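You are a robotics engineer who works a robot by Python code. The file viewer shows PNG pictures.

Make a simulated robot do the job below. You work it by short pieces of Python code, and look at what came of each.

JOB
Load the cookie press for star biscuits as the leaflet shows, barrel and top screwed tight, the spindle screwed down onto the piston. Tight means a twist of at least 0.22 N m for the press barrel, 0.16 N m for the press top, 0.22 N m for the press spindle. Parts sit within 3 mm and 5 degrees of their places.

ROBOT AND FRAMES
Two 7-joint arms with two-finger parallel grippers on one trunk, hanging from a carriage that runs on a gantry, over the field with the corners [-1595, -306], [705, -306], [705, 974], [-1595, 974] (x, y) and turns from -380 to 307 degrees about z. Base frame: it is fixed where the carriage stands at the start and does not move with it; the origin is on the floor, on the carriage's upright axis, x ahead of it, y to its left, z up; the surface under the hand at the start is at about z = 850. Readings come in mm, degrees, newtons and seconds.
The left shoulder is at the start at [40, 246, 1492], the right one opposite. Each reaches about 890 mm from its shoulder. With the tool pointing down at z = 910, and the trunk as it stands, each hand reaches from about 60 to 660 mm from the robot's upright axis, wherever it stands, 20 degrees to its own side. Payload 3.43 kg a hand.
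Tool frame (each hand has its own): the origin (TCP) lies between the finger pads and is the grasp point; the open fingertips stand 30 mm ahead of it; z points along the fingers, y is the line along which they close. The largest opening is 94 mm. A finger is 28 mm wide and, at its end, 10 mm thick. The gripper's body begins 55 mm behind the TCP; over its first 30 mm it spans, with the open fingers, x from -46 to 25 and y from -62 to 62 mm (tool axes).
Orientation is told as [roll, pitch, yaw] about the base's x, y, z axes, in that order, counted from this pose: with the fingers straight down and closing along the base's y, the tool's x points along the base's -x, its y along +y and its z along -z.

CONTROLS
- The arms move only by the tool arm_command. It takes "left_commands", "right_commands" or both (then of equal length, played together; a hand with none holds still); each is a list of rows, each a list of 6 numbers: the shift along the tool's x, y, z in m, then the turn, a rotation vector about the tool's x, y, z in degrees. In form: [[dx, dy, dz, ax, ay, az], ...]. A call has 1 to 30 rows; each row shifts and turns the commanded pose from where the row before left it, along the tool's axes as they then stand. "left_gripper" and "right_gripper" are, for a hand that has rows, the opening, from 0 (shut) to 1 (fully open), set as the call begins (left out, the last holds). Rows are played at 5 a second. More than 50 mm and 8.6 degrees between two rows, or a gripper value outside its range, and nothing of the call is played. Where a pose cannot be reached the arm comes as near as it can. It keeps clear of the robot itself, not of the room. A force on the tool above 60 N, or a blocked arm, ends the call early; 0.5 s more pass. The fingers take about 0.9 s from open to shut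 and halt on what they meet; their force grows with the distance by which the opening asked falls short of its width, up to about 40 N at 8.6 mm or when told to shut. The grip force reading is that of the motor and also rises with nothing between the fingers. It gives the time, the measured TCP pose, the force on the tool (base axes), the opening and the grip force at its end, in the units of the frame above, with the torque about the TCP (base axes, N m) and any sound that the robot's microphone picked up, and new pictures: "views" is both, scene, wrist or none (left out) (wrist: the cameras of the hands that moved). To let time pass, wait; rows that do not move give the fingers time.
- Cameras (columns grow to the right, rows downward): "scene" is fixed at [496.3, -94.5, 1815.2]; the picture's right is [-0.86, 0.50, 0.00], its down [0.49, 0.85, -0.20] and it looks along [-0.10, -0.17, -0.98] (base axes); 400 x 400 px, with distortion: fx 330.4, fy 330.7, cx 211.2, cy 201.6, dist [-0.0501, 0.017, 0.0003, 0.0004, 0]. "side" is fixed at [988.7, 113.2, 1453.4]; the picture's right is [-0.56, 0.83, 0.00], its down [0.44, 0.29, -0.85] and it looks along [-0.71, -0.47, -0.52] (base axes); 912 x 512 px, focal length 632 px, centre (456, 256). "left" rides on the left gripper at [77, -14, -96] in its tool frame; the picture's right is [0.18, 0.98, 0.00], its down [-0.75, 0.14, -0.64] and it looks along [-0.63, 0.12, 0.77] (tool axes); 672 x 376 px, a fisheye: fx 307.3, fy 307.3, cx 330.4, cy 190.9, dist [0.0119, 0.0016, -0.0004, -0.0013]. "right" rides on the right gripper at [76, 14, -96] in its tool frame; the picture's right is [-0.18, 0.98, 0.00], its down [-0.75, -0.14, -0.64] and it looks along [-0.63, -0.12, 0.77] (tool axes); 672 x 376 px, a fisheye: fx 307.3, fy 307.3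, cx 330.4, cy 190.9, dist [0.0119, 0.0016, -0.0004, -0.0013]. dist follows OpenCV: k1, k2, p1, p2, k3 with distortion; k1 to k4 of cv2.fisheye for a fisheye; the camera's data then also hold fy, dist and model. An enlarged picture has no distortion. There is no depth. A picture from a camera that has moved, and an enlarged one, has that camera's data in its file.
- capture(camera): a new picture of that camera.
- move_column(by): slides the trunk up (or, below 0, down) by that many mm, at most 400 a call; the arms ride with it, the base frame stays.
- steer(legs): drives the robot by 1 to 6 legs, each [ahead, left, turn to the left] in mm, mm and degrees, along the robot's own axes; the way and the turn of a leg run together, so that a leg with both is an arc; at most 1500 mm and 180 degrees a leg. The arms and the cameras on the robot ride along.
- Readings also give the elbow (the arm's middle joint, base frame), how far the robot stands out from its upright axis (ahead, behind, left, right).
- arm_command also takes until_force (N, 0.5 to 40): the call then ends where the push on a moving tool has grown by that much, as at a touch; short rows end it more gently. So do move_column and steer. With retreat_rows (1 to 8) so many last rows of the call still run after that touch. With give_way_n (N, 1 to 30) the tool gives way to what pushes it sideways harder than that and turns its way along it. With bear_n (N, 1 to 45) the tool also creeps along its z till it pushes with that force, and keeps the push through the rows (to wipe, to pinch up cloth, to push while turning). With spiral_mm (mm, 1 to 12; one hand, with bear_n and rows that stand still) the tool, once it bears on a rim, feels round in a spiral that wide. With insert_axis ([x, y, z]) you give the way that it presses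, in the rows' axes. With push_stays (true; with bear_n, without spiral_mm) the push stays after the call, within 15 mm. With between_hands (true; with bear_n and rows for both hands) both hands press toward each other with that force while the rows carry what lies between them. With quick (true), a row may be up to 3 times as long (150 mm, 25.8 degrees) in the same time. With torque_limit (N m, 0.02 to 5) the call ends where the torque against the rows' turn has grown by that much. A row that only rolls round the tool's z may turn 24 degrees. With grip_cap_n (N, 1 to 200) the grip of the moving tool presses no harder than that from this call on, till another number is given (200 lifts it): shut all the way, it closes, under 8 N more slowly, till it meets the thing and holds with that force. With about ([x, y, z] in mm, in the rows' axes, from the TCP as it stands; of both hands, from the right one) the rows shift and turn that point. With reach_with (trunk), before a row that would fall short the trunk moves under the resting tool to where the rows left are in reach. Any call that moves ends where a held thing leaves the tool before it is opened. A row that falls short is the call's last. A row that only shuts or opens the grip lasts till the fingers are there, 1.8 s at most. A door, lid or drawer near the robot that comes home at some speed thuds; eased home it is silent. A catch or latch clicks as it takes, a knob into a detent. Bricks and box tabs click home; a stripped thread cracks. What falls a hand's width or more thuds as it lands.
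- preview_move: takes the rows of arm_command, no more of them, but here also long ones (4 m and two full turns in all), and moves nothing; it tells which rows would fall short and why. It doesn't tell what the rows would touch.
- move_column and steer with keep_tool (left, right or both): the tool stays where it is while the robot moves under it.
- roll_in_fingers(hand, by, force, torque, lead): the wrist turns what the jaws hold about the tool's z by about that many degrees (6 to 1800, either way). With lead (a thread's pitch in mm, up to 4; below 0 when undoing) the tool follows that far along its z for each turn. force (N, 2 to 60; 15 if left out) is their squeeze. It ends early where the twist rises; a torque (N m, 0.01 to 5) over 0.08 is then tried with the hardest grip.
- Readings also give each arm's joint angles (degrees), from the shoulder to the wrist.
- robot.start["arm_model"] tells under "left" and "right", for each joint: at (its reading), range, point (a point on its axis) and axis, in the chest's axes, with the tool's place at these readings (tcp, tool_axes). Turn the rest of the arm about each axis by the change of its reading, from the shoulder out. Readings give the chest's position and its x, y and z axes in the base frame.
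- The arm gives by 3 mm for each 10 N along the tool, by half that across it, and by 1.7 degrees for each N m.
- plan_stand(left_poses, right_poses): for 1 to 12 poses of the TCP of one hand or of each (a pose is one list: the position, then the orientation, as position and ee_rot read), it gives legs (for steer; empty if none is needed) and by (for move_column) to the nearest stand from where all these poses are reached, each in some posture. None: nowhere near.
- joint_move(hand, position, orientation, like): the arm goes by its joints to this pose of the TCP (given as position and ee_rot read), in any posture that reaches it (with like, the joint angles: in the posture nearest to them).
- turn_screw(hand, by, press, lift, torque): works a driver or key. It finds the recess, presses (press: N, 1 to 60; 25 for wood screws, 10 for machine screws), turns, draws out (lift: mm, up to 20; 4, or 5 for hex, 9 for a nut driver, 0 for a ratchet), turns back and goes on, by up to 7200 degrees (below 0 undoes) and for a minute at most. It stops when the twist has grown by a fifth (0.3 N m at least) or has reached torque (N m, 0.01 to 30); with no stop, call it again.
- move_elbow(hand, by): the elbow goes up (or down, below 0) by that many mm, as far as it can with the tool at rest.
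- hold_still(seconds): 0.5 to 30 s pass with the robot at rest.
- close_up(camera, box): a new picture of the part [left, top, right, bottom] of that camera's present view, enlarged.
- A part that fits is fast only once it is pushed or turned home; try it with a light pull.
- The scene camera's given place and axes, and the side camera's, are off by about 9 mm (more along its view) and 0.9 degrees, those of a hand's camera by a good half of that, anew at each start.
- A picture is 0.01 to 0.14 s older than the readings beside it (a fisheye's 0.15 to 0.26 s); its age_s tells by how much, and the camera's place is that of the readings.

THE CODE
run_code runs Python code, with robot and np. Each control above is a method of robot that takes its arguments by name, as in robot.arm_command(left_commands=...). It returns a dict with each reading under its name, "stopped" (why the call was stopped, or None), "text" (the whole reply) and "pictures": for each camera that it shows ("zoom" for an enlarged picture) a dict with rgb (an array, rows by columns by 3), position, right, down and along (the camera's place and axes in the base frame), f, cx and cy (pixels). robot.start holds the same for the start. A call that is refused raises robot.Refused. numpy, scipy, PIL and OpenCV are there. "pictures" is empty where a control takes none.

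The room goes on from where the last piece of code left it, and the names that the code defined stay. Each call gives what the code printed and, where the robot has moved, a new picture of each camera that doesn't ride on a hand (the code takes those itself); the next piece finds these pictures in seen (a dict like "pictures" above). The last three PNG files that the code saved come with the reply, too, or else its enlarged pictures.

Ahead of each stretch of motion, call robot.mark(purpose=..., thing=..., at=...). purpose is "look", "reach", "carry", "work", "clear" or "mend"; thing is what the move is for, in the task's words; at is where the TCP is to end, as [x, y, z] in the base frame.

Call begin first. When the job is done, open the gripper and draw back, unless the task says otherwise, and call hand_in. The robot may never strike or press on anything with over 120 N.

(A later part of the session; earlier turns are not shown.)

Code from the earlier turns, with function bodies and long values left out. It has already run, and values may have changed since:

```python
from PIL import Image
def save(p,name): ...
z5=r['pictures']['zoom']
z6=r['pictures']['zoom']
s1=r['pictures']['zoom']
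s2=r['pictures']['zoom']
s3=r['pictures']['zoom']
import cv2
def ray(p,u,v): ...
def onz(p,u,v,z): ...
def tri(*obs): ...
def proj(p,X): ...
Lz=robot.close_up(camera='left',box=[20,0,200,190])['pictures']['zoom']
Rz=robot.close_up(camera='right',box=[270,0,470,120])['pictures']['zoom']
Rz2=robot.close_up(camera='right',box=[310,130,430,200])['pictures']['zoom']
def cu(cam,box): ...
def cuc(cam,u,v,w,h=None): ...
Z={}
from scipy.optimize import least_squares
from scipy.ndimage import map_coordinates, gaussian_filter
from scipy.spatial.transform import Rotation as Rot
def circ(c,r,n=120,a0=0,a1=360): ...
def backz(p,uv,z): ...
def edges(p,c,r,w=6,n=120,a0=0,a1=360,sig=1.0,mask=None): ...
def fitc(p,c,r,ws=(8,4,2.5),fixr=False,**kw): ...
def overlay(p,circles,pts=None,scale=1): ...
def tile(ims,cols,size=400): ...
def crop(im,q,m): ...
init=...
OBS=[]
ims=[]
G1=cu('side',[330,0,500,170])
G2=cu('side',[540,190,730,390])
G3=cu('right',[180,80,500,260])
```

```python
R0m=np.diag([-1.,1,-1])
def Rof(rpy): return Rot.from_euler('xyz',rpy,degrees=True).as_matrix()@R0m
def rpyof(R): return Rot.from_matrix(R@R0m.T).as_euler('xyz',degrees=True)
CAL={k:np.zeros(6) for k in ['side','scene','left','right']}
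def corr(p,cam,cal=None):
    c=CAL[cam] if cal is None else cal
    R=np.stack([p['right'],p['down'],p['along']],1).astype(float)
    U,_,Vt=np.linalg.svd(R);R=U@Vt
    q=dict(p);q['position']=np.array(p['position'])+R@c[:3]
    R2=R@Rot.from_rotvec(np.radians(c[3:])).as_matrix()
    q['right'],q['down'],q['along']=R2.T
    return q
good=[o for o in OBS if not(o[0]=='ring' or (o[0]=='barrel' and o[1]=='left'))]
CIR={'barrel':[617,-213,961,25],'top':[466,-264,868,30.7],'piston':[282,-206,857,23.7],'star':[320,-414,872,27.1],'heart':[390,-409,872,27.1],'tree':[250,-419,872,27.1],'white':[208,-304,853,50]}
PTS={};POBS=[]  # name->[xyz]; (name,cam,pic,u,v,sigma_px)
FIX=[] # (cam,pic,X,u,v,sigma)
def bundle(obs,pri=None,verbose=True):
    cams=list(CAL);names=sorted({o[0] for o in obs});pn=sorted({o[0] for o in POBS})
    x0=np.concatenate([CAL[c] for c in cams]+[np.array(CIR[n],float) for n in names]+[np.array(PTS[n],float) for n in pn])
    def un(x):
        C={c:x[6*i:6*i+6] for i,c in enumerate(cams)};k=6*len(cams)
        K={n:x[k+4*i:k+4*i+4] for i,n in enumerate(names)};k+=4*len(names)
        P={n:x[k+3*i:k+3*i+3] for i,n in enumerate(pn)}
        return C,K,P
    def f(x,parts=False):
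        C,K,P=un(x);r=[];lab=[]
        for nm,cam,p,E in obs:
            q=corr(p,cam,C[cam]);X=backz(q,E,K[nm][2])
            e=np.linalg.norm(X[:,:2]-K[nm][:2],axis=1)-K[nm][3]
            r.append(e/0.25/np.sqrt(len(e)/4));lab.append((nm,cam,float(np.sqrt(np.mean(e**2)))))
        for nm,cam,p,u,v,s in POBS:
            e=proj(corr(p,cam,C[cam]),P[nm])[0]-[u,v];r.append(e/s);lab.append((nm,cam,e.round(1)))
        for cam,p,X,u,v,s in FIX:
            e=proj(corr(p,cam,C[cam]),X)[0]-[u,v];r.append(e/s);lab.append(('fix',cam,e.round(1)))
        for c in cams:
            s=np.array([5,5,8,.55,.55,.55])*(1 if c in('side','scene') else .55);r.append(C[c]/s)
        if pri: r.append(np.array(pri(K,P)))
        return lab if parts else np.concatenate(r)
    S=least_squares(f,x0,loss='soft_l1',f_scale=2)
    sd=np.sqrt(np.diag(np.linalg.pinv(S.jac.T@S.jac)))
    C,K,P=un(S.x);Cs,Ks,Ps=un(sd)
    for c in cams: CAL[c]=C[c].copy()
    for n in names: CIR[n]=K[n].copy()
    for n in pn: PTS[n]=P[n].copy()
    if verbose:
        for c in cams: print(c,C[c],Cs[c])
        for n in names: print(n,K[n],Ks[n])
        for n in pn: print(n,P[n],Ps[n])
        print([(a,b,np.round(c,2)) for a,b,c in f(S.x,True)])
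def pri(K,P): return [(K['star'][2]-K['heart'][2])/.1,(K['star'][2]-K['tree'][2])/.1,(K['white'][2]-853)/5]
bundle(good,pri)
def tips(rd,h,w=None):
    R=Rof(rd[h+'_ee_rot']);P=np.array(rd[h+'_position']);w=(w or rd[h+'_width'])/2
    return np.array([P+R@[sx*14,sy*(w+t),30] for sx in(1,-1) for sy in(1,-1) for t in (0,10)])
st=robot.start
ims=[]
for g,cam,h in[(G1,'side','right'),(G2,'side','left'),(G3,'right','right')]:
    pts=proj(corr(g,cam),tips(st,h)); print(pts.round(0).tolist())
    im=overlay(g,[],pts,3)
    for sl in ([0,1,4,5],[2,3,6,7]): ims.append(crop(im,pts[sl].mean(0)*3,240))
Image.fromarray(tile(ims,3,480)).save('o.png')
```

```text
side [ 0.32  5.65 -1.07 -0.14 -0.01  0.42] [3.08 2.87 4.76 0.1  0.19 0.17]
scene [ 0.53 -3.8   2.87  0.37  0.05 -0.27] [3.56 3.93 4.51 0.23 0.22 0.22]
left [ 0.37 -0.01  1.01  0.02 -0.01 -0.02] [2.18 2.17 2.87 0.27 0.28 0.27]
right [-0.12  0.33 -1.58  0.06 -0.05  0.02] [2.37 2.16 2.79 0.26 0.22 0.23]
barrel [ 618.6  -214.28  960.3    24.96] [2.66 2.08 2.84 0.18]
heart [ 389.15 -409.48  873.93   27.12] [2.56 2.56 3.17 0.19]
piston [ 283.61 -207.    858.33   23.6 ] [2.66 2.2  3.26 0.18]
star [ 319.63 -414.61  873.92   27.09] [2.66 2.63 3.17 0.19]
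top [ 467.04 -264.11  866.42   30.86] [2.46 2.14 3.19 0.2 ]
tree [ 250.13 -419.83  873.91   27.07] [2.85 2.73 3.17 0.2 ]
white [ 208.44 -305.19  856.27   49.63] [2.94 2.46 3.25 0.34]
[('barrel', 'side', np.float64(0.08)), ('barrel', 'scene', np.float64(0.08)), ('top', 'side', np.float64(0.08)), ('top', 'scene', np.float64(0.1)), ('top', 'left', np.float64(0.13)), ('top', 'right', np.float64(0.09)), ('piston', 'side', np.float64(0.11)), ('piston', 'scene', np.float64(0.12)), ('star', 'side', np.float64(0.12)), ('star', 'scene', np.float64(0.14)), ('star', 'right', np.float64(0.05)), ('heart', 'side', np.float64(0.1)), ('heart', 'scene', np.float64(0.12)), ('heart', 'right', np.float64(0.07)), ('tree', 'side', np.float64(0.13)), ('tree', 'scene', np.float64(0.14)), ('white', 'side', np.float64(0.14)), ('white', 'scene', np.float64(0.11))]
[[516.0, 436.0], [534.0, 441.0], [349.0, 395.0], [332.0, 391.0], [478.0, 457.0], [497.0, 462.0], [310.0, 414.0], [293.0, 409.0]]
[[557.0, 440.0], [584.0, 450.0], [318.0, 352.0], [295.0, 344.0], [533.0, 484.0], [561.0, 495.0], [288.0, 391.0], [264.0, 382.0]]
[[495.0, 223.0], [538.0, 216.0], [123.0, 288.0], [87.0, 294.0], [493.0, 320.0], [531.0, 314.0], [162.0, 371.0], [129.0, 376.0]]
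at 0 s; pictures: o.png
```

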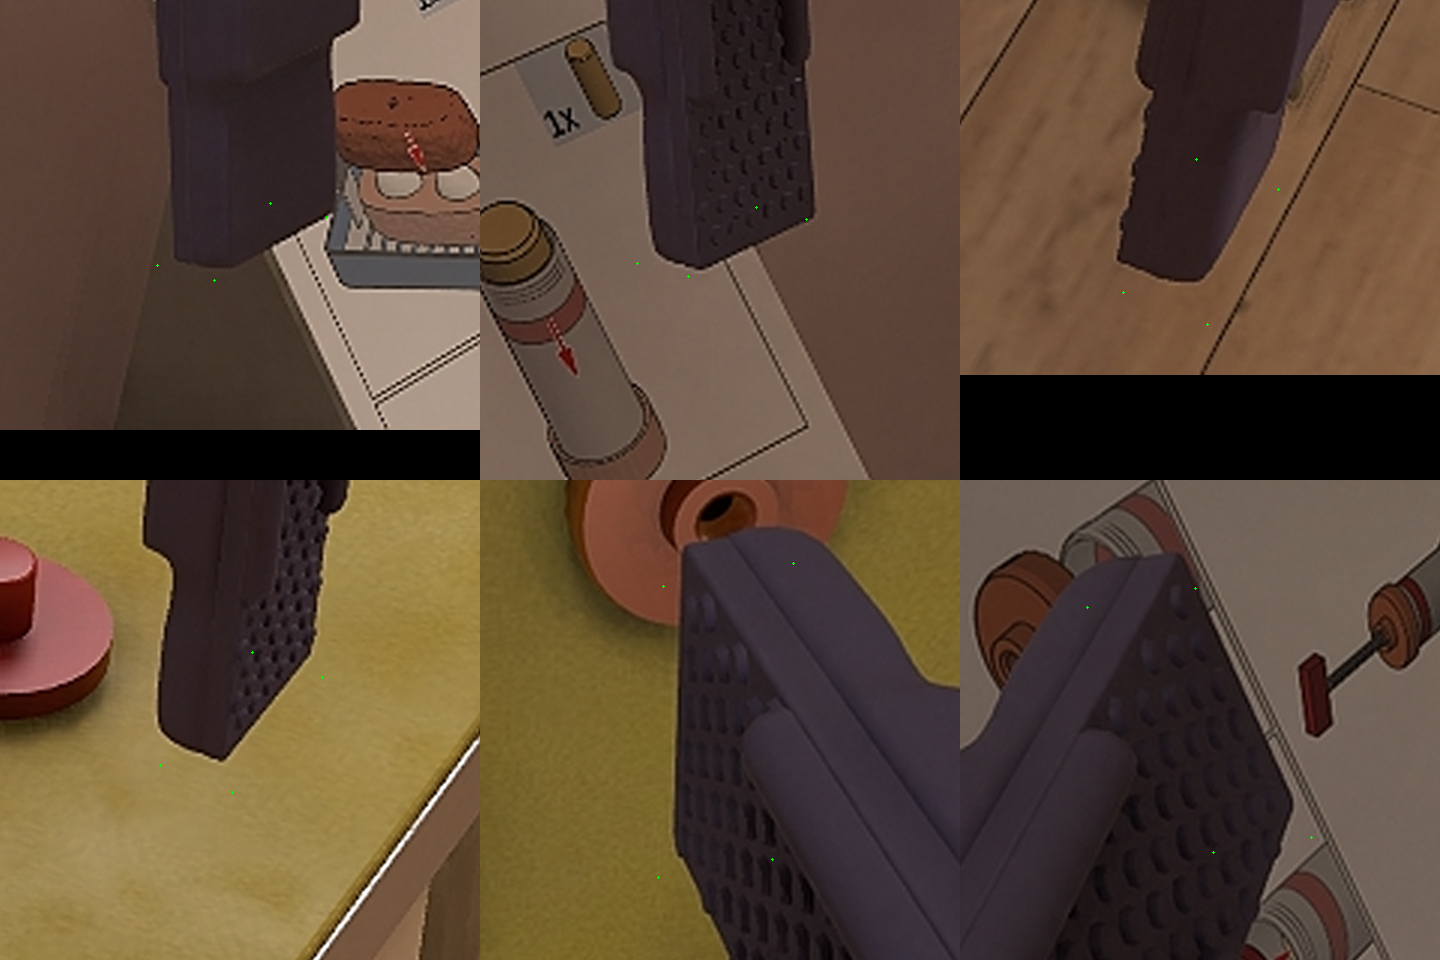

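```python
G4=cu('left',[170,70,490,250])
save(G4,'G4.png')
FT={}
ims=[]
for g,cam,h in[(G4,'left','left')]:
    pts=proj(corr(g,cam),tips(st,h)); print(pts.round(1).tolist())
    im=overlay(g,[],pts,3)
    for sl in ([0,1,4,5],[2,3,6,7]): ims.append(crop(im,pts[sl].mean(0)*3,240)); print(pts[sl].mean(0)*3-240)
Image.fromarray(tile(ims,2,480)).save('o.png')
for g,cam,h in[(G1,'side','right'),(G2,'side','left'),(G3,'right','right')]:
    print(proj(corr(g,cam),tips(st,h)).round(1).tolist())
```

```text
[[526.4, 310.8], [562.4, 316.9], [155.3, 247.5], [112.2, 240.1], [488.0, 393.3], [520.3, 398.2], [157.5, 343.6], [119.6, 337.9]]
[1332.75  824.38]
[168.45 636.8 ]
[[515.6, 435.9], [534.4, 440.5], [348.9, 394.8], [332.2, 390.7], [478.0, 456.8], [497.1, 461.6], [309.5, 413.6], [292.6, 409.3]]
[[556.9, 439.7], [584.3, 449.7], [318.4, 352.5], [295.0, 343.9], [532.6, 483.9], [560.8, 494.7], [288.2, 390.7], [264.3, 381.6]]
[[494.8, 223.3], [538.1, 215.8], [123.0, 288.1], [86.9, 294.4], [492.8, 320.2], [531.1, 314.4], [161.6, 371.1], [129.1, 376.1]]
at 0 s; pictures: G4.png, o.png
```

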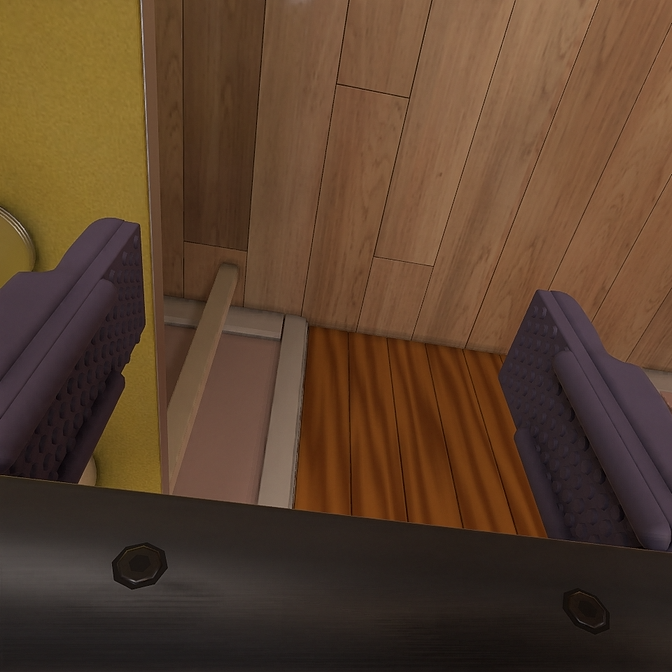

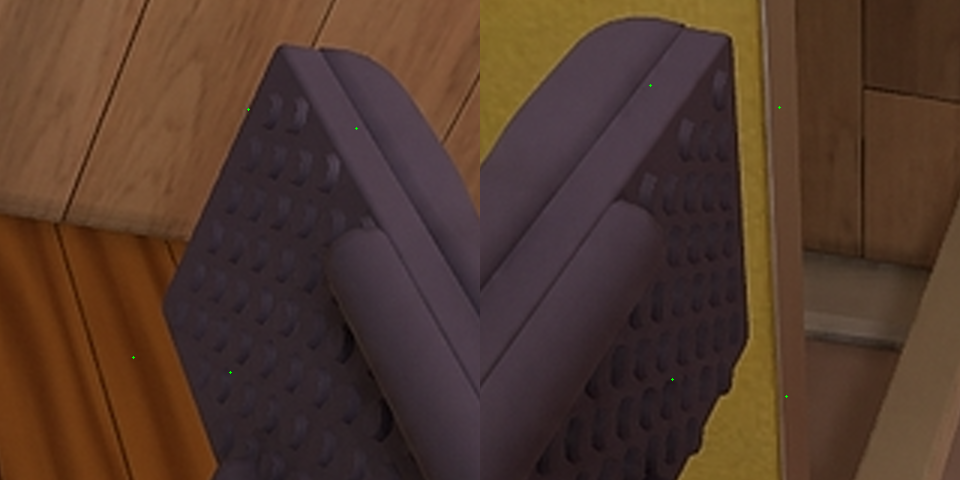

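```python
# finger corner observations: (cam,pic,hand,reading,sx,sy,u,v,sigma)
FOB=[]
def addf(cam,p,h,rd,sx,sy,u,v,s): FOB.append((cam,p,Rof(rd[h+'_ee_rot']),np.array(rd[h+'_position']),rd[h+'_width'],sx,sy,u,v,s))
addf('side',G1,'right',st,-1,1,478+18/3,456.8-5/3,2)
addf('side',G1,'right',st,1,-1,348.9+8/3,394.8-1/3,1.5)
addf('side',G1,'right',st,-1,-1,309.5+13/3,413.6-8/3,1.5)
addf('side',G2,'left',st,-1,1,532.6-6/3,483.9-32/3,2)
addf('side',G2,'left',st,1,-1,318.4-10/3,352.5-23/3,2.5)
addf('side',G2,'left',st,-1,-1,288.2-10/3,390.7-30/3,2)
addf('right',G3,'right',st,1,1,494.8+20/3,223.3-40/3,1.2)
addf('right',G3,'right',st,-1,1,492.8+18/3,320.2-25/3,1.5)
addf('right',G3,'right',st,1,-1,123-18/3,288.1-36/3,1.2)
addf('right',G3,'right',st,-1,-1,161.6-18/3,371.1-29/3,1.5)
addf('left',G4,'left',st,1,1,526.4+33/3,310.8-66/3,1.2)
addf('left',G4,'left',st,-1,1,488+29/3,393.3-50/3,1.5)
addf('left',G4,'left',st,1,-1,155.3-48/3,247.5-71/3,1.2)
addf('left',G4,'left',st,-1,-1,157.5-38/3,343.6-55/3,1.5)
PTS['fing']=np.array([14,0,30.])
def bundle(obs,pri=None,verbose=True):
    cams=list(CAL);names=sorted({o[0] for o in obs});pn=sorted({o[0] for o in POBS}|{'fing'})
    x0=np.concatenate([CAL[c] for c in cams]+[np.array(CIR[n],float) for n in names]+[np.array(PTS[n],float) for n in pn])
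    def un(x):
        C={c:x[6*i:6*i+6] for i,c in enumerate(cams)};k=6*len(cams)
        K={n:x[k+4*i:k+4*i+4] for i,n in enumerate(names)};k+=4*len(names)
        P={n:x[k+3*i:k+3*i+3] for i,n in enumerate(pn)}
        return C,K,P
    def f(x,parts=False):
        C,K,P=un(x);r=[];lab=[];cache={}
        def cc(p,cam):
            if id(p) not in cache: cache[id(p)]=corr(p,cam,C[cam])
            return cache[id(p)]
        for nm,cam,p,E in obs:
            X=backz(cc(p,cam),E,K[nm][2])
            e=np.linalg.norm(X[:,:2]-K[nm][:2],axis=1)-K[nm][3]
            r.append(e/0.25/np.sqrt(len(e)/4));lab.append((nm,cam,float(np.sqrt(np.mean(e**2)))))
        for nm,cam,p,u,v,s in POBS:
            e=proj(cc(p,cam),P[nm])[0]-[u,v];r.append(e/s);lab.append((nm,cam,e.round(1)))
        a,b,c=P['fing']
        for cam,p,R,T,w,sx,sy,u,v,s in FOB:
            e=proj(cc(p,cam),T+R@[sx*a,sy*(w/2+b),c])[0]-[u,v];r.append(e/s);lab.append(('f',cam,e.round(1)))
        r.append((P['fing']-[14,0.5,30])/[1,1.5,1.])
        for c in cams:
            s=np.array([5,5,8,.55,.55,.55])*(1 if c in('side','scene') else .55);r.append(C[c]/s)
        if pri: r.append(np.array(pri(K,P)))
        return lab if parts else np.concatenate(r)
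    S=least_squares(f,x0,loss='soft_l1',f_scale=2)
    sd=np.sqrt(np.diag(np.linalg.pinv(S.jac.T@S.jac)))
    C,K,P=un(S.x);Cs,Ks,Ps=un(sd)
    for c in cams: CAL[c]=C[c].copy()
    for n in names: CIR[n]=K[n].copy()
    for n in pn: PTS[n]=P[n].copy()
    if verbose:
        for c in cams: print(c,C[c],Cs[c])
        for n in names: print(n,K[n],Ks[n])
        for n in pn: print(n,P[n],Ps[n])
        print('; '.join(f'{a} {b} {np.round(c,2)}' for a,b,c in f(S.x,True)))
bundle(good,pri)
```

```text
side [ 0.66  8.18 -9.37 -0.14 -0.14  0.44] [1.67 1.45 1.59 0.09 0.12 0.09]
scene [-0.18 -2.34 -2.73  0.32 -0.07 -0.37] [3.28 3.56 1.89 0.21 0.2  0.12]
left [ 1.93  4.29  6.59  0.09 -0.53  0.34] [0.57 0.83 1.13 0.23 0.2  0.12]
right [-0.14  2.83 -0.32  0.03  0.01 -0.1 ] [0.49 0.76 1.06 0.16 0.15 0.13]
barrel [ 623.39 -213.17  958.73   25.16] [0.72 0.63 1.2  0.11]
heart [ 392.71 -410.25  871.9    27.32] [0.73 0.73 1.28 0.09]
piston [ 285.95 -206.48  855.81   23.77] [0.92 0.73 1.32 0.1 ]
star [ 322.71 -415.54  871.88   27.29] [0.83 0.75 1.29 0.1 ]
top [ 470.89 -263.67  864.17   31.09] [0.69 0.6  1.26 0.08]
tree [ 252.74 -420.87  871.87   27.27] [0.95 0.82 1.29 0.1 ]
white [ 210.5  -305.51  853.89   50.  ] [1.01 0.84 1.35 0.14]
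fing [13.99  1.25 30.25] [0.17 0.27 0.93]
barrel side 0.07; barrel scene 0.08; top side 0.08; top scene 0.1; top left 0.12; top right 0.1; piston side 0.11; piston scene 0.12; star side 0.11; star scene 0.14; star right 0.07; heart side 0.1; heart scene 0.12; heart right 0.08; tree side 0.13; tree scene 0.14; white side 0.15; white scene 0.12; f side [0.7 0.1]; f side [ 0.9 -1.4]; f side [-0.4  0.7]; f side [0.8 1.1]; f side [-0.9 -1.6]; f side [-0.7 -0.1]; f right [0.  0.1]; f right [-0.3 -2.6]; f right [-0.3  1.1]; f right [0.4 0.5]; f left [-0.3  0.4]; f left [-0.6  0.7]; f left [ 0.5 -0.8]; f left [0.3 0.4]
at 0 s; pictures: none, as the robot has not moved
```

```python
C=lambda p,cam: corr(p,cam)
sd=C(st['pictures']['side'],'side'); 
sr=C(Z['side_ring'],'side'); z5c=C(z5,'side'); z6c=C(z6,'side'); s1c=C(s1,'scene'); s2c=C(s2,'scene'); s3c=C(s3,'scene'); Rzc=C(Rz,'right'); Rz2c=C(Rz2,'right'); Lzc=C(Lz,'left')
print('ring',tri((z5c,279,143),(s2c,99,90),(Lzc,265,515),(Rz2c,321,372)))
print('boss',tri((z5c,644,80),(s2c,301,139),(Lzc,334,381),(Rzc,500,486)))
print('piston knob',tri((z6c,701,410),(s3c,285,339)))
print('dough top',tri((z6c,510,302),(s3c,200,271),(Rzc,496,157)))
print('hole',tri((z6c,447,195),(s3c,263,93)))
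print('handle',tri((z6c,446,50),(s3c,273,47)))
print('edge',onz(z5c,778,511,850),onz(z5c,911,331,850),onz(s1c,165,399,850),onz(s1c,399,262,850),onz(Lzc,545,10,850),onz(Lzc,560,560,850))
print('table end',onz(z6c,330,137,850),onz(z6c,760,278,850))
print('leaflet foot',onz(sd,254,373,850),onz(sd,426,243,850), 'top', tri((sd,139,177),(C(st['pictures']['scene'],'scene'),59,93)))
print('lid',onz(z5c,60,355,854),onz(z5c,218,318,854))
print('board',onz(z6c,150,428,860),onz(z6c,259,462,860),onz(z6c,477,247,860))
c=np.array([580.,-368,875])
ims=[overlay(sr,[(c,32.5),(c,29),(c-[0,0,20],32.5)]),overlay(Rz2c,[(c,32.5),(c,29)]),overlay(C(Z['sc_ring'],'scene'),[(c,32.5),(c,29)])]
Image.fromarray(tile(ims,3,640)).save('o.png')
```

```text
ring (array([ 580.8, -369.9,  871.4]), [0.7, 1.0, 1.9, 0.5])
boss (array([ 470.3, -263.9,  873.3]), [0.5, 0.7, 1.1, 1.0])
piston knob (array([ 286.7, -206.2,  871.7]), [0.1, 0.1])
dough top (array([ 332.8, -287.9,  931.7]), [0.5, 0.2, 0.7])
hole (array([ 178.6, -426.2,  870. ]), [0.8, 0.8])
handle (array([ 179.9, -425.8,  964.7]), [0.3, 0.3])
edge [ 605.91 -112.93  850.  ] [ 509.57 -112.79  850.  ] [ 578.55 -112.56  850.  ] [ 198.31 -113.66  850.  ] [ 308.11 -113.06  850.  ] [ 583.49 -120.12  850.  ]
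table end [ 130.43 -548.41  850.  ] [ 131.72 -247.3   850.  ]
leaflet foot [ 603.03 -486.71  850.  ] [ 182.64 -494.51  850.  ] top (array([ 606. , -631.5, 1114.3]), [0.1, 0.1])
lid [ 698.04 -373.1   854.  ] [ 652.45 -336.3   854.  ]
board [ 434.21 -434.65  860.  ] [ 426.04 -372.5   860.  ] [ 203.92 -390.04  860.  ]
at 0 s; pictures: o.png
```

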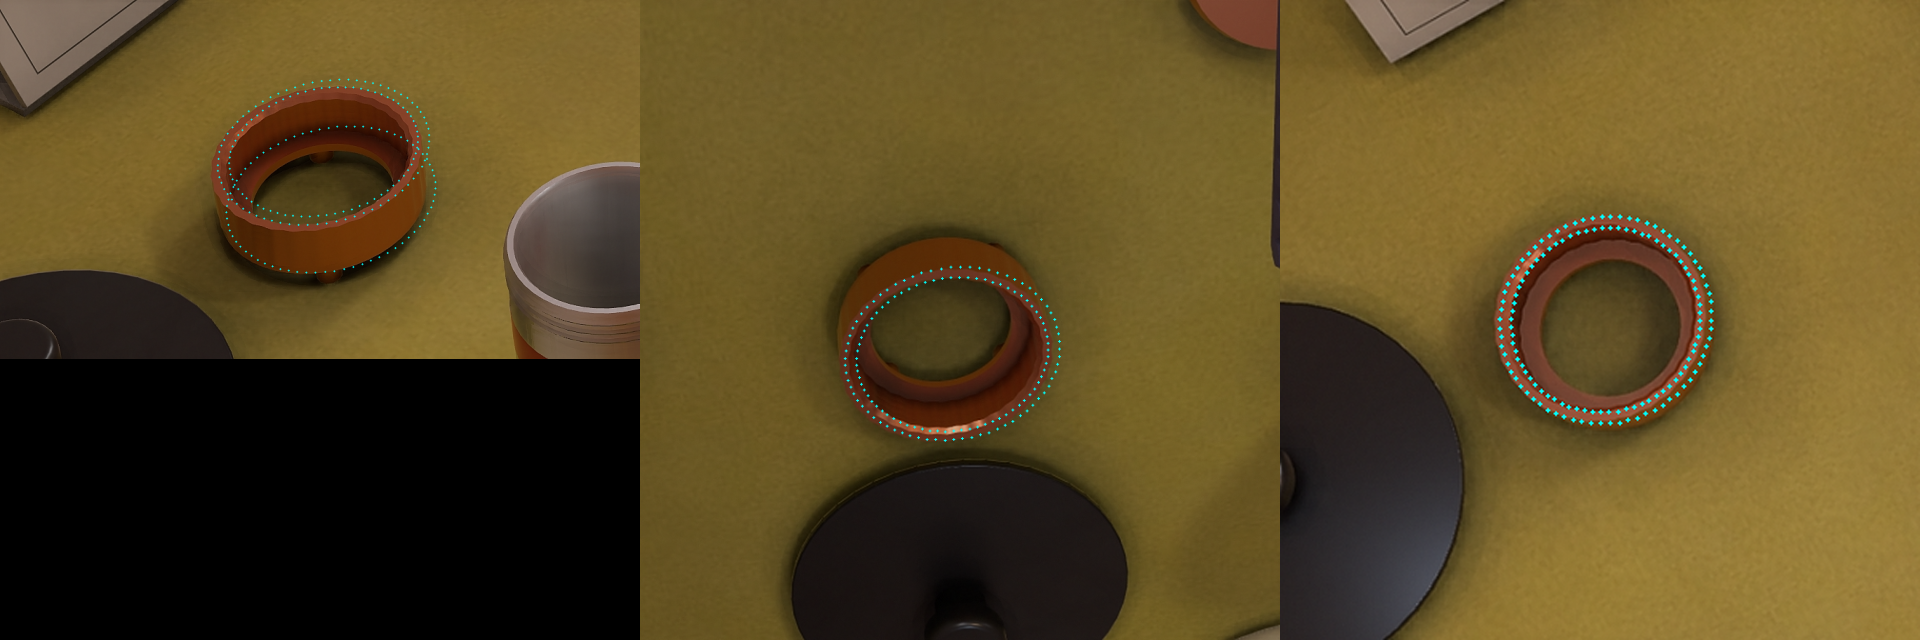

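```python
scr=C(Z['sc_ring'],'scene')
out=[]
for nm,p in[('side',sr),('right',Rz2c),('scene',scr),('left',Lzc)]:
    for z in(873,876):
        c0=[581,-369.5,z] if z==873 else [581.5,-369,z]
        c,r,E,m=fitc(p,c0,32.3,ws=(5,3,2) if nm!='left' else (2,1.5),sig=1.)
        print(nm,c,round(r,2),len(E),round(m,2))
    out.append(crop(overlay(p,[],E,2),proj(p,c)[0]*2,np.abs(proj(p,circ(c,r))-proj(p,c)).max()*2.5))
Image.fromarray(tile(out,2,600)).save('o.png')
def zat(p,u,v,c,r,far):
    o,d=ray(p,u,v); a=d[0]**2+d[1]**2; b=2*((o[0]-c[0])*d[0]+(o[1]-c[1])*d[1]); cc=(o[0]-c[0])**2+(o[1]-c[1])**2-r*r
    t=(-b+(1 if far else -1)*np.sqrt(b*b-4*a*cc))/(2*a); return o+t*d
```

```text
side [ 582.02 -369.45  873.  ] 32.31 120 0.12
side [ 581.27 -368.61  876.  ] 32.38 45 0.17
right [ 581.65 -370.04  873.  ] 32.48 118 0.1
right [ 581.31 -369.24  876.  ] 31.1 51 0.22
scene [ 581.38 -370.    873.  ] 32.41 118 0.12
scene [ 581.1  -369.13  876.  ] 32.3 118 0.12
left [ 581.38 -368.37  873.  ] 32.16 82 0.12
left [ 581.09 -368.26  876.  ] 32.27 41 0.34
at 0 s; pictures: o.png
```

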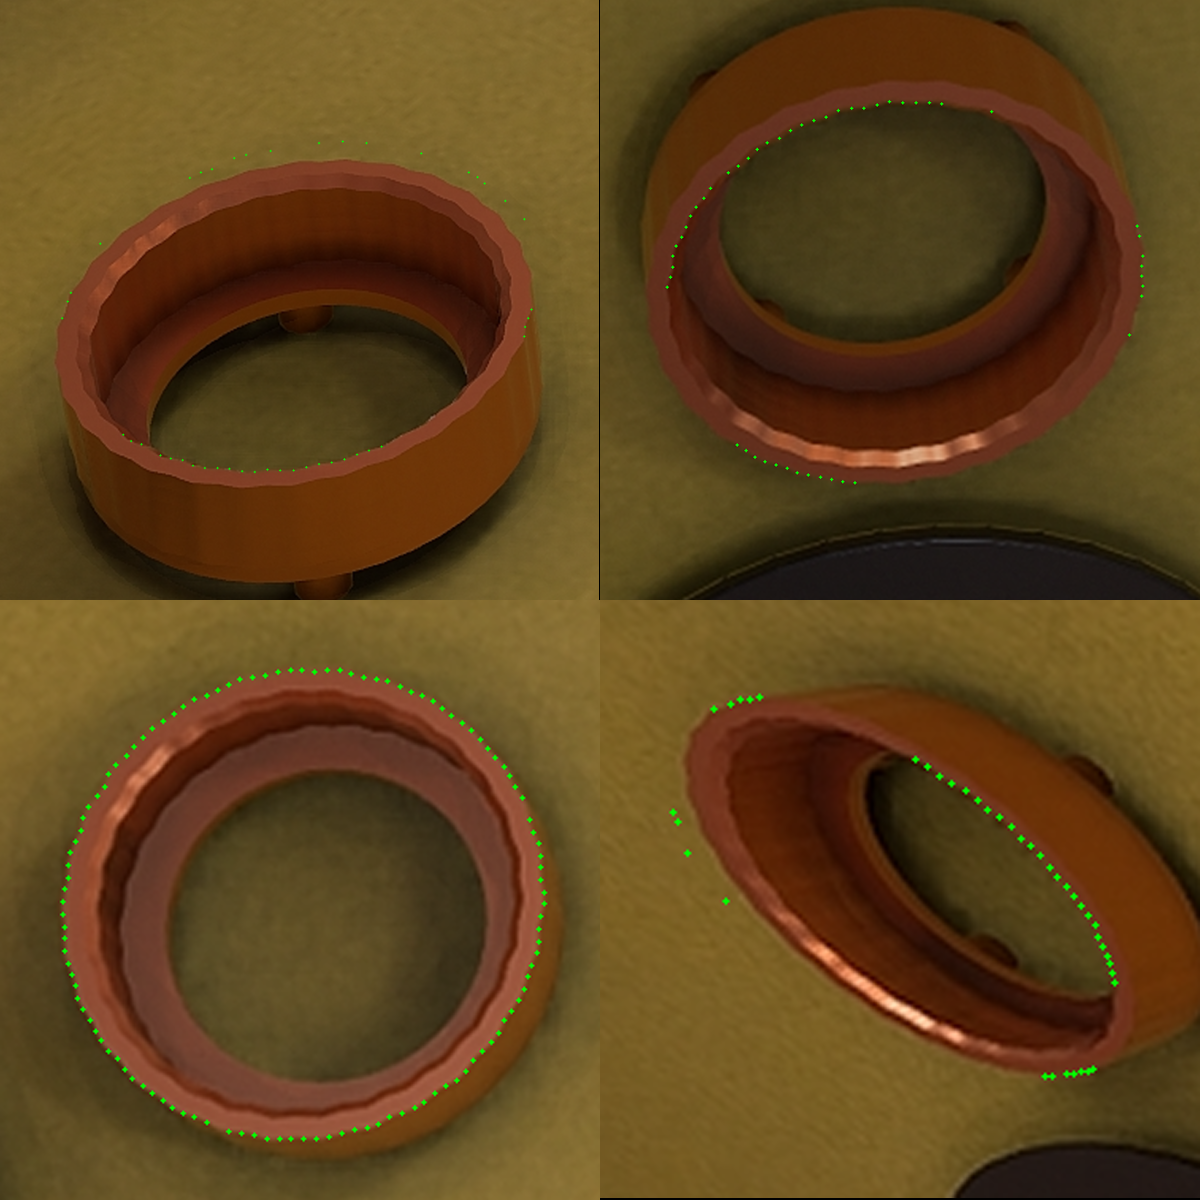

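```python
rc=np.array([581.7,-369.9,872.7])
for nm,p in[('side',sr),('right',Rz2c),('scene',scr),('left',Lzc)]:
    c,r,E,m=fitc(p,rc,32.4,ws=(3,2) if nm!='left' else (2,1.5)); good.append(('ring',nm,{'side':Z['side_ring'],'right':Rz2,'scene':Z['sc_ring'],'left':Lz}[nm],E))
CIR['ring']=[*rc,32.4]
print('inner top near', np.linalg.norm(onz(sr,430,319,872.7)[:2]-rc[:2]))
c,r,E,m=fitc(scr,[581.7,-369.9,857],22.5,ws=(8,4,2)); print('ledge inner',c,r,m)
for nm,u,v,r_,far in[('chamfer bottom',470,141,28.4,1),('ledge outer',460,187,28.4,1),('ledge inner top',460,206,r,1),('ledge inner bot',460,215,r,1),('outer bottom',430,390,32.4,0)]:
    print(nm,zat(sr,u,v,rc,r_,far))
print('foot',onz(sr,470,399,850),onz(sr,458,228,850))
# disc thickness
sdc=C(Z['side_disc'],'side'); print('disc top/bottom',zat(sdc,450,295,CIR['star'],27.3,0),zat(sdc,450,301,CIR['star'],27.3,0), 'pedestal base',zat(sdc,455,316,CIR['star'],19,0))
print('board corner',onz(sdc,132,451,858),onz(sdc,134,478,850))
# dough
for nm,p in[('side',z6c),('right',Rzc),('scene',s3c)]:
    c,r,E,m=fitc(p,[332.8,-287.9,931.7],19.5,ws=(4,2)); print('dough',nm,c,r,m)
print('dough width',np.linalg.norm(onz(z6c,463,360,905)-onz(z6c,555,360,905)))
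# barrel
print('barrel outer',[ (fitc(p,CIR['barrel'][:3],27,ws=(3,2))[:2]) for p in (z5c,C(Z['sc_barrel'],'scene'))])
print('barrel base',zat(z5c,520,482,CIR['barrel'],27,0),'band',zat(z5c,510,305,CIR['barrel'],27,0),zat(z5c,510,330,CIR['barrel'],27,0),'thread end',zat(z5c,508,282,CIR['barrel'],27.5,0))
print('top outer width',np.linalg.norm(onz(z5c,569,118,858)-onz(z5c,721,118,858)))
ss=C(Z['side_spin'],'side'); scs=C(Z['sc_spin'],'scene')
print('pitch',zat(ss,451,185,[179.3,-426],4.5,0),zat(ss,452,352,[179.3,-426],4.5,0))
save(Z['sc_spin'],'a.png'); save(Z['side_pis'],'b.png'); save(Z['side_top'],'c.png')
```

```text
inner top near 29.515625382065906
ledge inner [ 581.5  -370.22  857.  ] 21.963892671048228 0.001844301003650628
chamfer bottom [ 558.58 -386.4   870.71]
ledge outer [ 560.98 -389.32  857.23]
ledge inner top [ 565.64 -384.88  857.32]
ledge inner bot [ 565.85 -385.1   854.64]
outer bottom [ 609.14 -352.67  854.72]
foot [ 603.27 -347.33  850.  ] [ 565.86 -386.44  850.  ]
disc top/bottom [ 345.01 -399.81  871.5 ] [ 345.06 -399.87  869.54] pedestal base [ 337.9  -404.13  858.77]
board corner [ 430.8 -438.6  858. ] [ 431.64 -438.11  850.  ]
dough side [ 332.64 -289.01  931.7 ] 20.328100868541977 0.15006240491722878
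dough right [ 333.46 -287.83  931.7 ] 20.13353126116884 0.10420846011107443
dough scene [ 332.98 -288.2   931.7 ] 20.8354679114783 0.2043409112280461
dough width 44.17923217681297
barrel outer [(array([ 623.4 , -213.12,  958.73]), np.float64(26.896969380193926)), (array([ 623.32, -212.98,  958.73]), np.float64(26.952961898412752))]
barrel base [ 644.62 -196.48  848.14] band [ 643.64 -195.3   937.45] [ 644.07 -195.81  925.62] thread end [ 644.04 -195.    948.76]
top outer width 64.81474576254426
pitch [ 183.06 -423.53  934.52] [ 183.11 -423.6   878.14]
at 0 s; pictures: a.png, b.png, c.png
```

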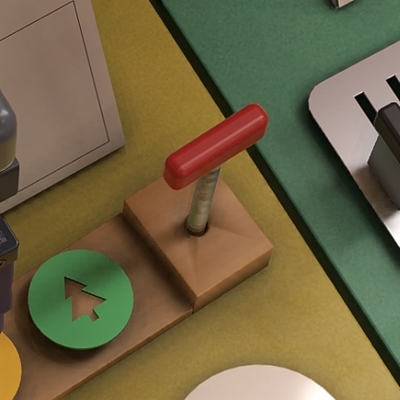

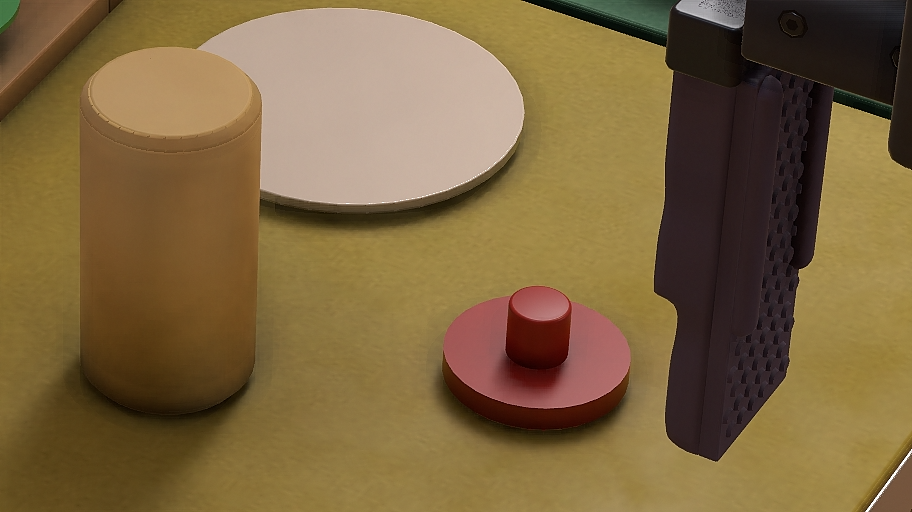

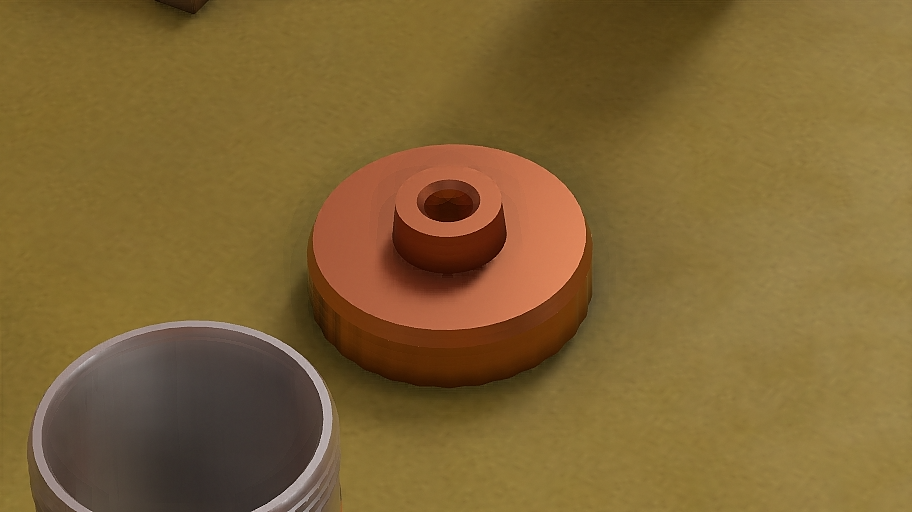

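```python
AM=robot.start['arm_model']
def fk(h,q,chest=(0,0.8,1491.4),yaw=0,full=False):
    m=AM[h];R=np.eye(3);t=np.zeros(3);pts=[]
    for i in range(7):
        a=np.array(m['axis'][i]);p=np.array(m['point'][i]);pts.append(R@p+t)
        Ri=Rot.from_rotvec(a/np.linalg.norm(a)*np.radians(q[i]-m['at'][i])).as_matrix()
        t=R@(p-Ri@p)+t;R=R@Ri
    Rz_=Rot.from_euler('z',yaw,degrees=True).as_matrix()
    P=Rz_@(R@np.array(m['tcp'])+t)+chest;O=Rz_@R@np.array(m['tool_axes']).T
    return (P,O,[Rz_@p+chest for p in pts]) if full else (P,O)
def ik(h,P,O,q0,chest=(0,0.8,1491.4),yaw=0,wc=0.02):
    rg=np.array(AM[h]['range']);mid=rg.mean(1);hw=(rg[:,1]-rg[:,0])/2
    def f(q):
        p,o=fk(h,q,np.array(chest),yaw)
        return np.concatenate([(p-P),np.degrees(Rot.from_matrix(o@O.T).as_rotvec())*3,wc*20*((q-mid)/hw)**3,0.002*(q-q0)])
    S=least_squares(f,np.clip(q0,rg[:,0]+1,rg[:,1]-1),bounds=(rg[:,0],rg[:,1]))
    return S.x,np.linalg.norm(S.fun[:6])
def Rside(yaw=-90,tilt=0):
    # fingers point along heading yaw, tilted down by tilt, camera up
    z=np.array([np.cos(np.radians(yaw))*np.cos(np.radians(tilt)),np.sin(np.radians(yaw))*np.cos(np.radians(tilt)),-np.sin(np.radians(tilt))])
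    y=np.cross(z,[0,0,1.]);y/=np.linalg.norm(y);x=np.cross(y,z);return np.stack([x,y,z],1)
ql=np.array(AM['left']['at']);qr=np.array(AM['right']['at'])
for ch,yw in[((0,0,1491),0),((0,0,1391),0),((0,0,1300),0),((100,0,1391),0),((100,100,1391),-20),((200,150,1391),-45)]:
    print(ch,yw)
    for y in(-90,-75):
      for q0 in (ql,ql*[1,1,1,1,1,0,0]+[0,0,0,0,0,0,150],ql*[1,1,1,1,1,0,0]+[0,0,0,0,0,0,-150]):
        q,e=ik('left',np.array([400,-148,867]),Rside(y,5),q0,ch,yw); print('  L',y,q.round(0),round(e,1),fk('left',q,np.array(ch),yw,True)[2][3].round(0))
    for nm,P in[('ring',[582,-370,884]),('W',[400,-163,884]),('Whi',[400,-163,1150]),('disc',[323,-415,897]),('barrel',[623,-213,955]),('barrelhi',[623,-213,1020]),('spin',[180,-426,975]),('piston',[286,-206,893])]:
        q,e=ik('right',np.array(P),Rof([0,0,0]),qr,ch,yw); print('  R',nm,q.round(0),round(e,1))
```

```text
(0, 0, 1491) 0
  L -90 [ 30. -22.  87.  10.  -0. -69.  32.] 22.8 [ 206.  148. 1211.]
  L -90 [ 32. -11. -67.  10. -36.  49. 172.] 32.7 [ 223.  153. 1219.]
  L -90 [  31.  -11.  -93.   10.   -0.   59. -149.] 22.8 [ 206.  148. 1211.]
  L -75 [ 27. -12. -57.  10. -28.  49. 172.] 14.5 [ 202.  151. 1207.]
  L -75 [ 27. -12. -57.  10. -28.  49. 172.] 14.5 [ 202.  151. 1207.]
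  L -75 [  26.  -12.  -78.   10.   -0.   55. -157.] 8.4 [ 188.  144. 1202.]
  R ring [-66. 147.   4.  98.  -6.   3. 149.] 201.7
  R W [-66. 147.  13. 120.  -9.  -6. 156.] 203.8
  R Whi [-66. 147.  45. 122. -49.   1. 172.] 18.2
  R disc [  9.  59. -43.  89. -57. -30.  95.] 0.0
  R barrel [-66. 147.  20. 100. -12.   3. 153.] 191.7
  R barrelhi [-66. 147.  24.  98. -17.   5. 153.] 144.2
  R spin [-20.  87. -38. 120. -37. -28. 107.] 0.0
  R piston [-66. 147.   5. 128.  -7. -10. 154.] 174.7
(0, 0, 1391) 0
  L -90 [   7.  -23.  -20.   82.   84. -115.   20.] 170.0 [ 105.  104. 1089.]
  L -90 [ 27.  -3. -40.  33. -60.  26. 160.] 0.0 [ 213.  206. 1101.]
  L -90 [  39.    8. -101.   52.   11.   42. -134.] 0.0 [ 251.  266. 1125.]
  L -75 [   5.  -23.  -19.   86.   84. -115.   28.] 184.0 [  98.  104. 1087.]
  L -75 [  9.  -5. -22.  52. -53.  11. 157.] 0.0 [ 121.  203. 1063.]
  L -75 [  33.   12.  -97.   61.   19.   27. -136.] 0.0 [ 221.  286. 1106.]
  R ring [-66. 147.   9.  94. -11.   8. 148.] 116.4
  R W [-66. 147.  19. 121. -15.  -6. 159.] 119.3
  R Whi [-66. 143.  66. 122. -72.  12. 172.] 4.7
  R disc [-66. 132.   0. 114. -15.  -7. 136.] 21.1
  R barrel [-66. 147.  27.  97. -20.   7. 153.] 121.2
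  R barrelhi [-66. 147.  34.  94. -29.  12. 152.] 85.1
  R spin [-11. 107. -44. 135. -35. -21. 119.] 0.0
  R piston [-66. 147.  11. 131. -14. -13. 158.] 87.1
(0, 0, 1300) 0
  L -90 [   5.  -23.  -27.   95.   84. -115.   33.] 140.3 [ 92. 101. 997.]
  L -90 [ 14.  -1. -25.  66. -66.   4. 172.] 0.0 [150. 225. 979.]
  L -90 [  44.   19.  -96.   77.    2.   29. -136.] 0.0 [ 269.  328. 1062.]
  L -75 [   4.  -23.  -26.   98.   84. -115.   40.] 150.6 [ 88. 101. 996.]
  L -75 [  1.  -4. -20.  78. -54.  -2. 170.] 0.0 [ 75. 211. 963.]
  L -75 [  37.   21.  -93.   84.   12.   14. -139.] 0.0 [ 237.  340. 1039.]
  R ring [-66. 147.  16.  88. -22.  17. 146.] 50.1
  R W [-66. 147.  31. 121. -30.  -4. 165.] 55.0
  R Whi [-62. 142.  79. 122. -84.  22. 172.] 0.8
  R disc [-51. 116.  10. 121. -43.  -6. 133.] 0.0
  R barrel [-66. 147.  38.  92. -34.  13. 151.] 73.6
  R barrelhi [-66. 147.  48.  88. -48.  17. 147.] 52.4
  R spin [  97.  113. -111.  144.  -84.  -12.  121.] 3.4
  R piston [-66. 147.  25. 135. -33. -15. 171.] 22.3
(100, 0, 1391) 0
  L -90 [  -7.  -23.  -25.   91.   84. -115.   18.] 149.6 [ 132.  102. 1083.]
  L -90 [  5.   2. -34.  61. -59.  12. 161.] 0.0 [ 197.  240. 1056.]
  L -90 [  34.   16. -104.   71.   13.   31. -142.] 0.0 [ 322.  311. 1111.]
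  L -75 [  -8.  -23.  -24.   95.   84. -115.   25.] 168.0 [ 125.  102. 1083.]
  L -75 [ -8.  -1. -26.  70. -49.   8. 157.] 0.0 [ 123.  224. 1052.]
  L -75 [  27.   17. -101.   75.   24.   20. -144.] 0.0 [ 285.  318. 1092.]
  R ring [-66. 147.   5. 102. -11.   4. 149.] 76.5
  R W [-66. 147.  15. 131. -14. -12. 160.] 113.0
  R Whi [-66. 132.  67. 139. -69.  11. 172.] 37.7
  R disc [-66. 113.   1. 122. -24. -20. 123.] 4.5
  R barrel [-66. 147.  26. 105. -24.   4. 156.] 78.1
  R barrelhi [-66. 147.  36. 103. -37.   9. 156.] 41.4
  R spin [-14. 115. -69. 141.  -6. -27. 101.] 0.0
  R piston [ 38.  52. -90. 129. -74. -50. 159.] 0.0
(100, 100, 1391) -20
  L -90 [   0.  -23.  -19.   91.   84. -115.   28.] 176.8 [ 202.  174. 1083.]
  L -90 [ -2.  -4. -20.  65. -50.   9. 158.] 0.0 [ 228.  281. 1053.]
  L -90 [  29.   17.  -98.   70.   24.   21. -140.] 0.0 [ 392.  328. 1097.]
  L -75 [-12. -10. -16.  71. -39.   9. 152.] 0.0 [ 162.  269. 1060.]
  L -75 [-11.  -7. -21.  72. -34.  11. 157.] 0.0 [ 170.  282. 1057.]
  L -75 [  22.   14.  -96.   71.   36.   11. -143.] 0.0 [ 356.  326. 1078.]
  R ring [-66. 147.  17.  97. -13.   5. 131.] 147.5
  R W [-66. 147.  20. 124. -15.  -8. 140.] 124.4
  R Whi [-62. 147.  63. 128. -67.  12. 162.] 0.0
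  R disc [-66. 141.  -0. 108. -11.  -0. 123.] 34.7
  R barrel [-66. 147.  33. 104. -20.   3. 138.] 149.5
  R barrelhi [-66. 147.  40. 102. -28.   7. 138.] 114.0
  R spin [-17. 103. -26. 123. -46. -11.  97.] 0.0
  R piston [-66. 147.   9. 131. -13. -14. 137.] 80.1
(200, 150, 1391) -45
  L -90 [  -5.  -23.  -10.  100.   84. -115.   34.] 191.3 [ 309.  195. 1080.]
  L -90 [-20.  -5. -17.  81. -30.  14. 157.] 0.0 [ 312.  333. 1065.]
  L -90 [  15.   21.  -92.   78.   44.    8. -147.] 0.0 [ 525.  301. 1074.]
  L -75 [-25. -11. -19.  81. -15.  20. 155.] 0.0 [ 269.  326. 1080.]
  L -75 [-25.  -8. -23.  81. -11.  21. 159.] 0.0 [ 280.  333. 1076.]
  L -75 [   7.   13.  -85.   75.   54.    5. -153.] 0.0 [ 465.  300. 1057.]
  R ring [-66. 147.  29. 104. -14.   1. 111.] 221.0
  R W [-66. 147.  24. 127. -15.  -8. 118.] 156.3
  R Whi [-66. 147.  69. 129. -63.   9. 141.] 30.0
  R disc [-66. 147.  11. 105. -14.   3. 106.] 77.1
  R barrel [-66. 147.  40. 114. -18.  -0. 120.] 219.5
  R barrelhi [-66. 147.  46. 113. -23.   2. 122.] 185.3
  R spin [-61. 128.  15. 108. -37.   3.  90.] 0.0
  R piston [-66. 147.  14. 129. -15. -11. 114.] 93.0
at 0 s; pictures: none, as the robot has not moved
```

```python
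S=dict(st)   # latest readings
def pose(h): return np.array(S[h+'_position'],float),Rof(S[h+'_ee_rot'])
def rowsfrom(P0,R0,poses):
    rows=[]
    for P,R in poses:
        rows.append([*(R0.T@(np.array(P)-P0)/1000),*np.degrees(Rot.from_matrix(R0.T@R).as_rotvec())]);P0,R0=np.array(P,float),R
    return [[float(a) for a in r] for r in rows]
D=lambda yaw=0: Rof([0,0,yaw])
seq=[([582,-370,960],D()),([582,-370,884],D()),([582,-370,930],D()),([400,-163,930],D()),([400,-163,884],D()),([400,-163,1000],D()),([323,-415,1000],D()),([323,-415,897],D()),([400,-163,930],D()),([623,-213,1020],D()),([623,-213,955],D()),([400,-163,1000],D()),([333,-288,950],D()),([400,-163,1090],D()),([286,-206,890],D()),([180,-426,975],D()),([180,-426,1120],D()),([400,-163,1120],D())]
r=robot.preview_move(right_commands=rowsfrom(*pose('right'),seq)); print(r['text'])
r=robot.preview_move(left_commands=rowsfrom(*pose('left'),[([400,-60,900],Rside(-90,5)),([400,-148,867],Rside(-90,5))])); print(r['text'])
print(rpyof(Rside(-90,5)))
r=robot.plan_stand(left_poses=[[400,-148,867,*rpyof(Rside(-90,5))]],right_poses=[[*p,0,0,0] for p,_ in [seq[i] for i in (1,4,7,9,10,13,14,15,16,17)]]); print(r['text'])
```

```text
right hand would fall short: row 1, 2, 3, 4, 5, 6, 7, 8, 9, 10, 11, 12, 13, 14, 15, 16, 18 (row 1: joint 1, 2 at its end (1 is at the shoulder); short by 158.0 mm and 0.0 degrees; another posture of the arm reaches the last pose; with reach_with the robot looks for a place from which the rows are in reach)
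left hand would fall short: row 1, 2 (row 1: the arm would meet the robot's body; short by 215.0 mm and 115.0 degrees; the last pose is in reach with the trunk moved by -150.0 mm; with reach_with the robot looks for a place from which the rows are in reach)
[-0. 85. 90.]
legs: [[0.0, 75.0, 0.0]]
by: -300.0
at 0 s; pictures: scene, side
```

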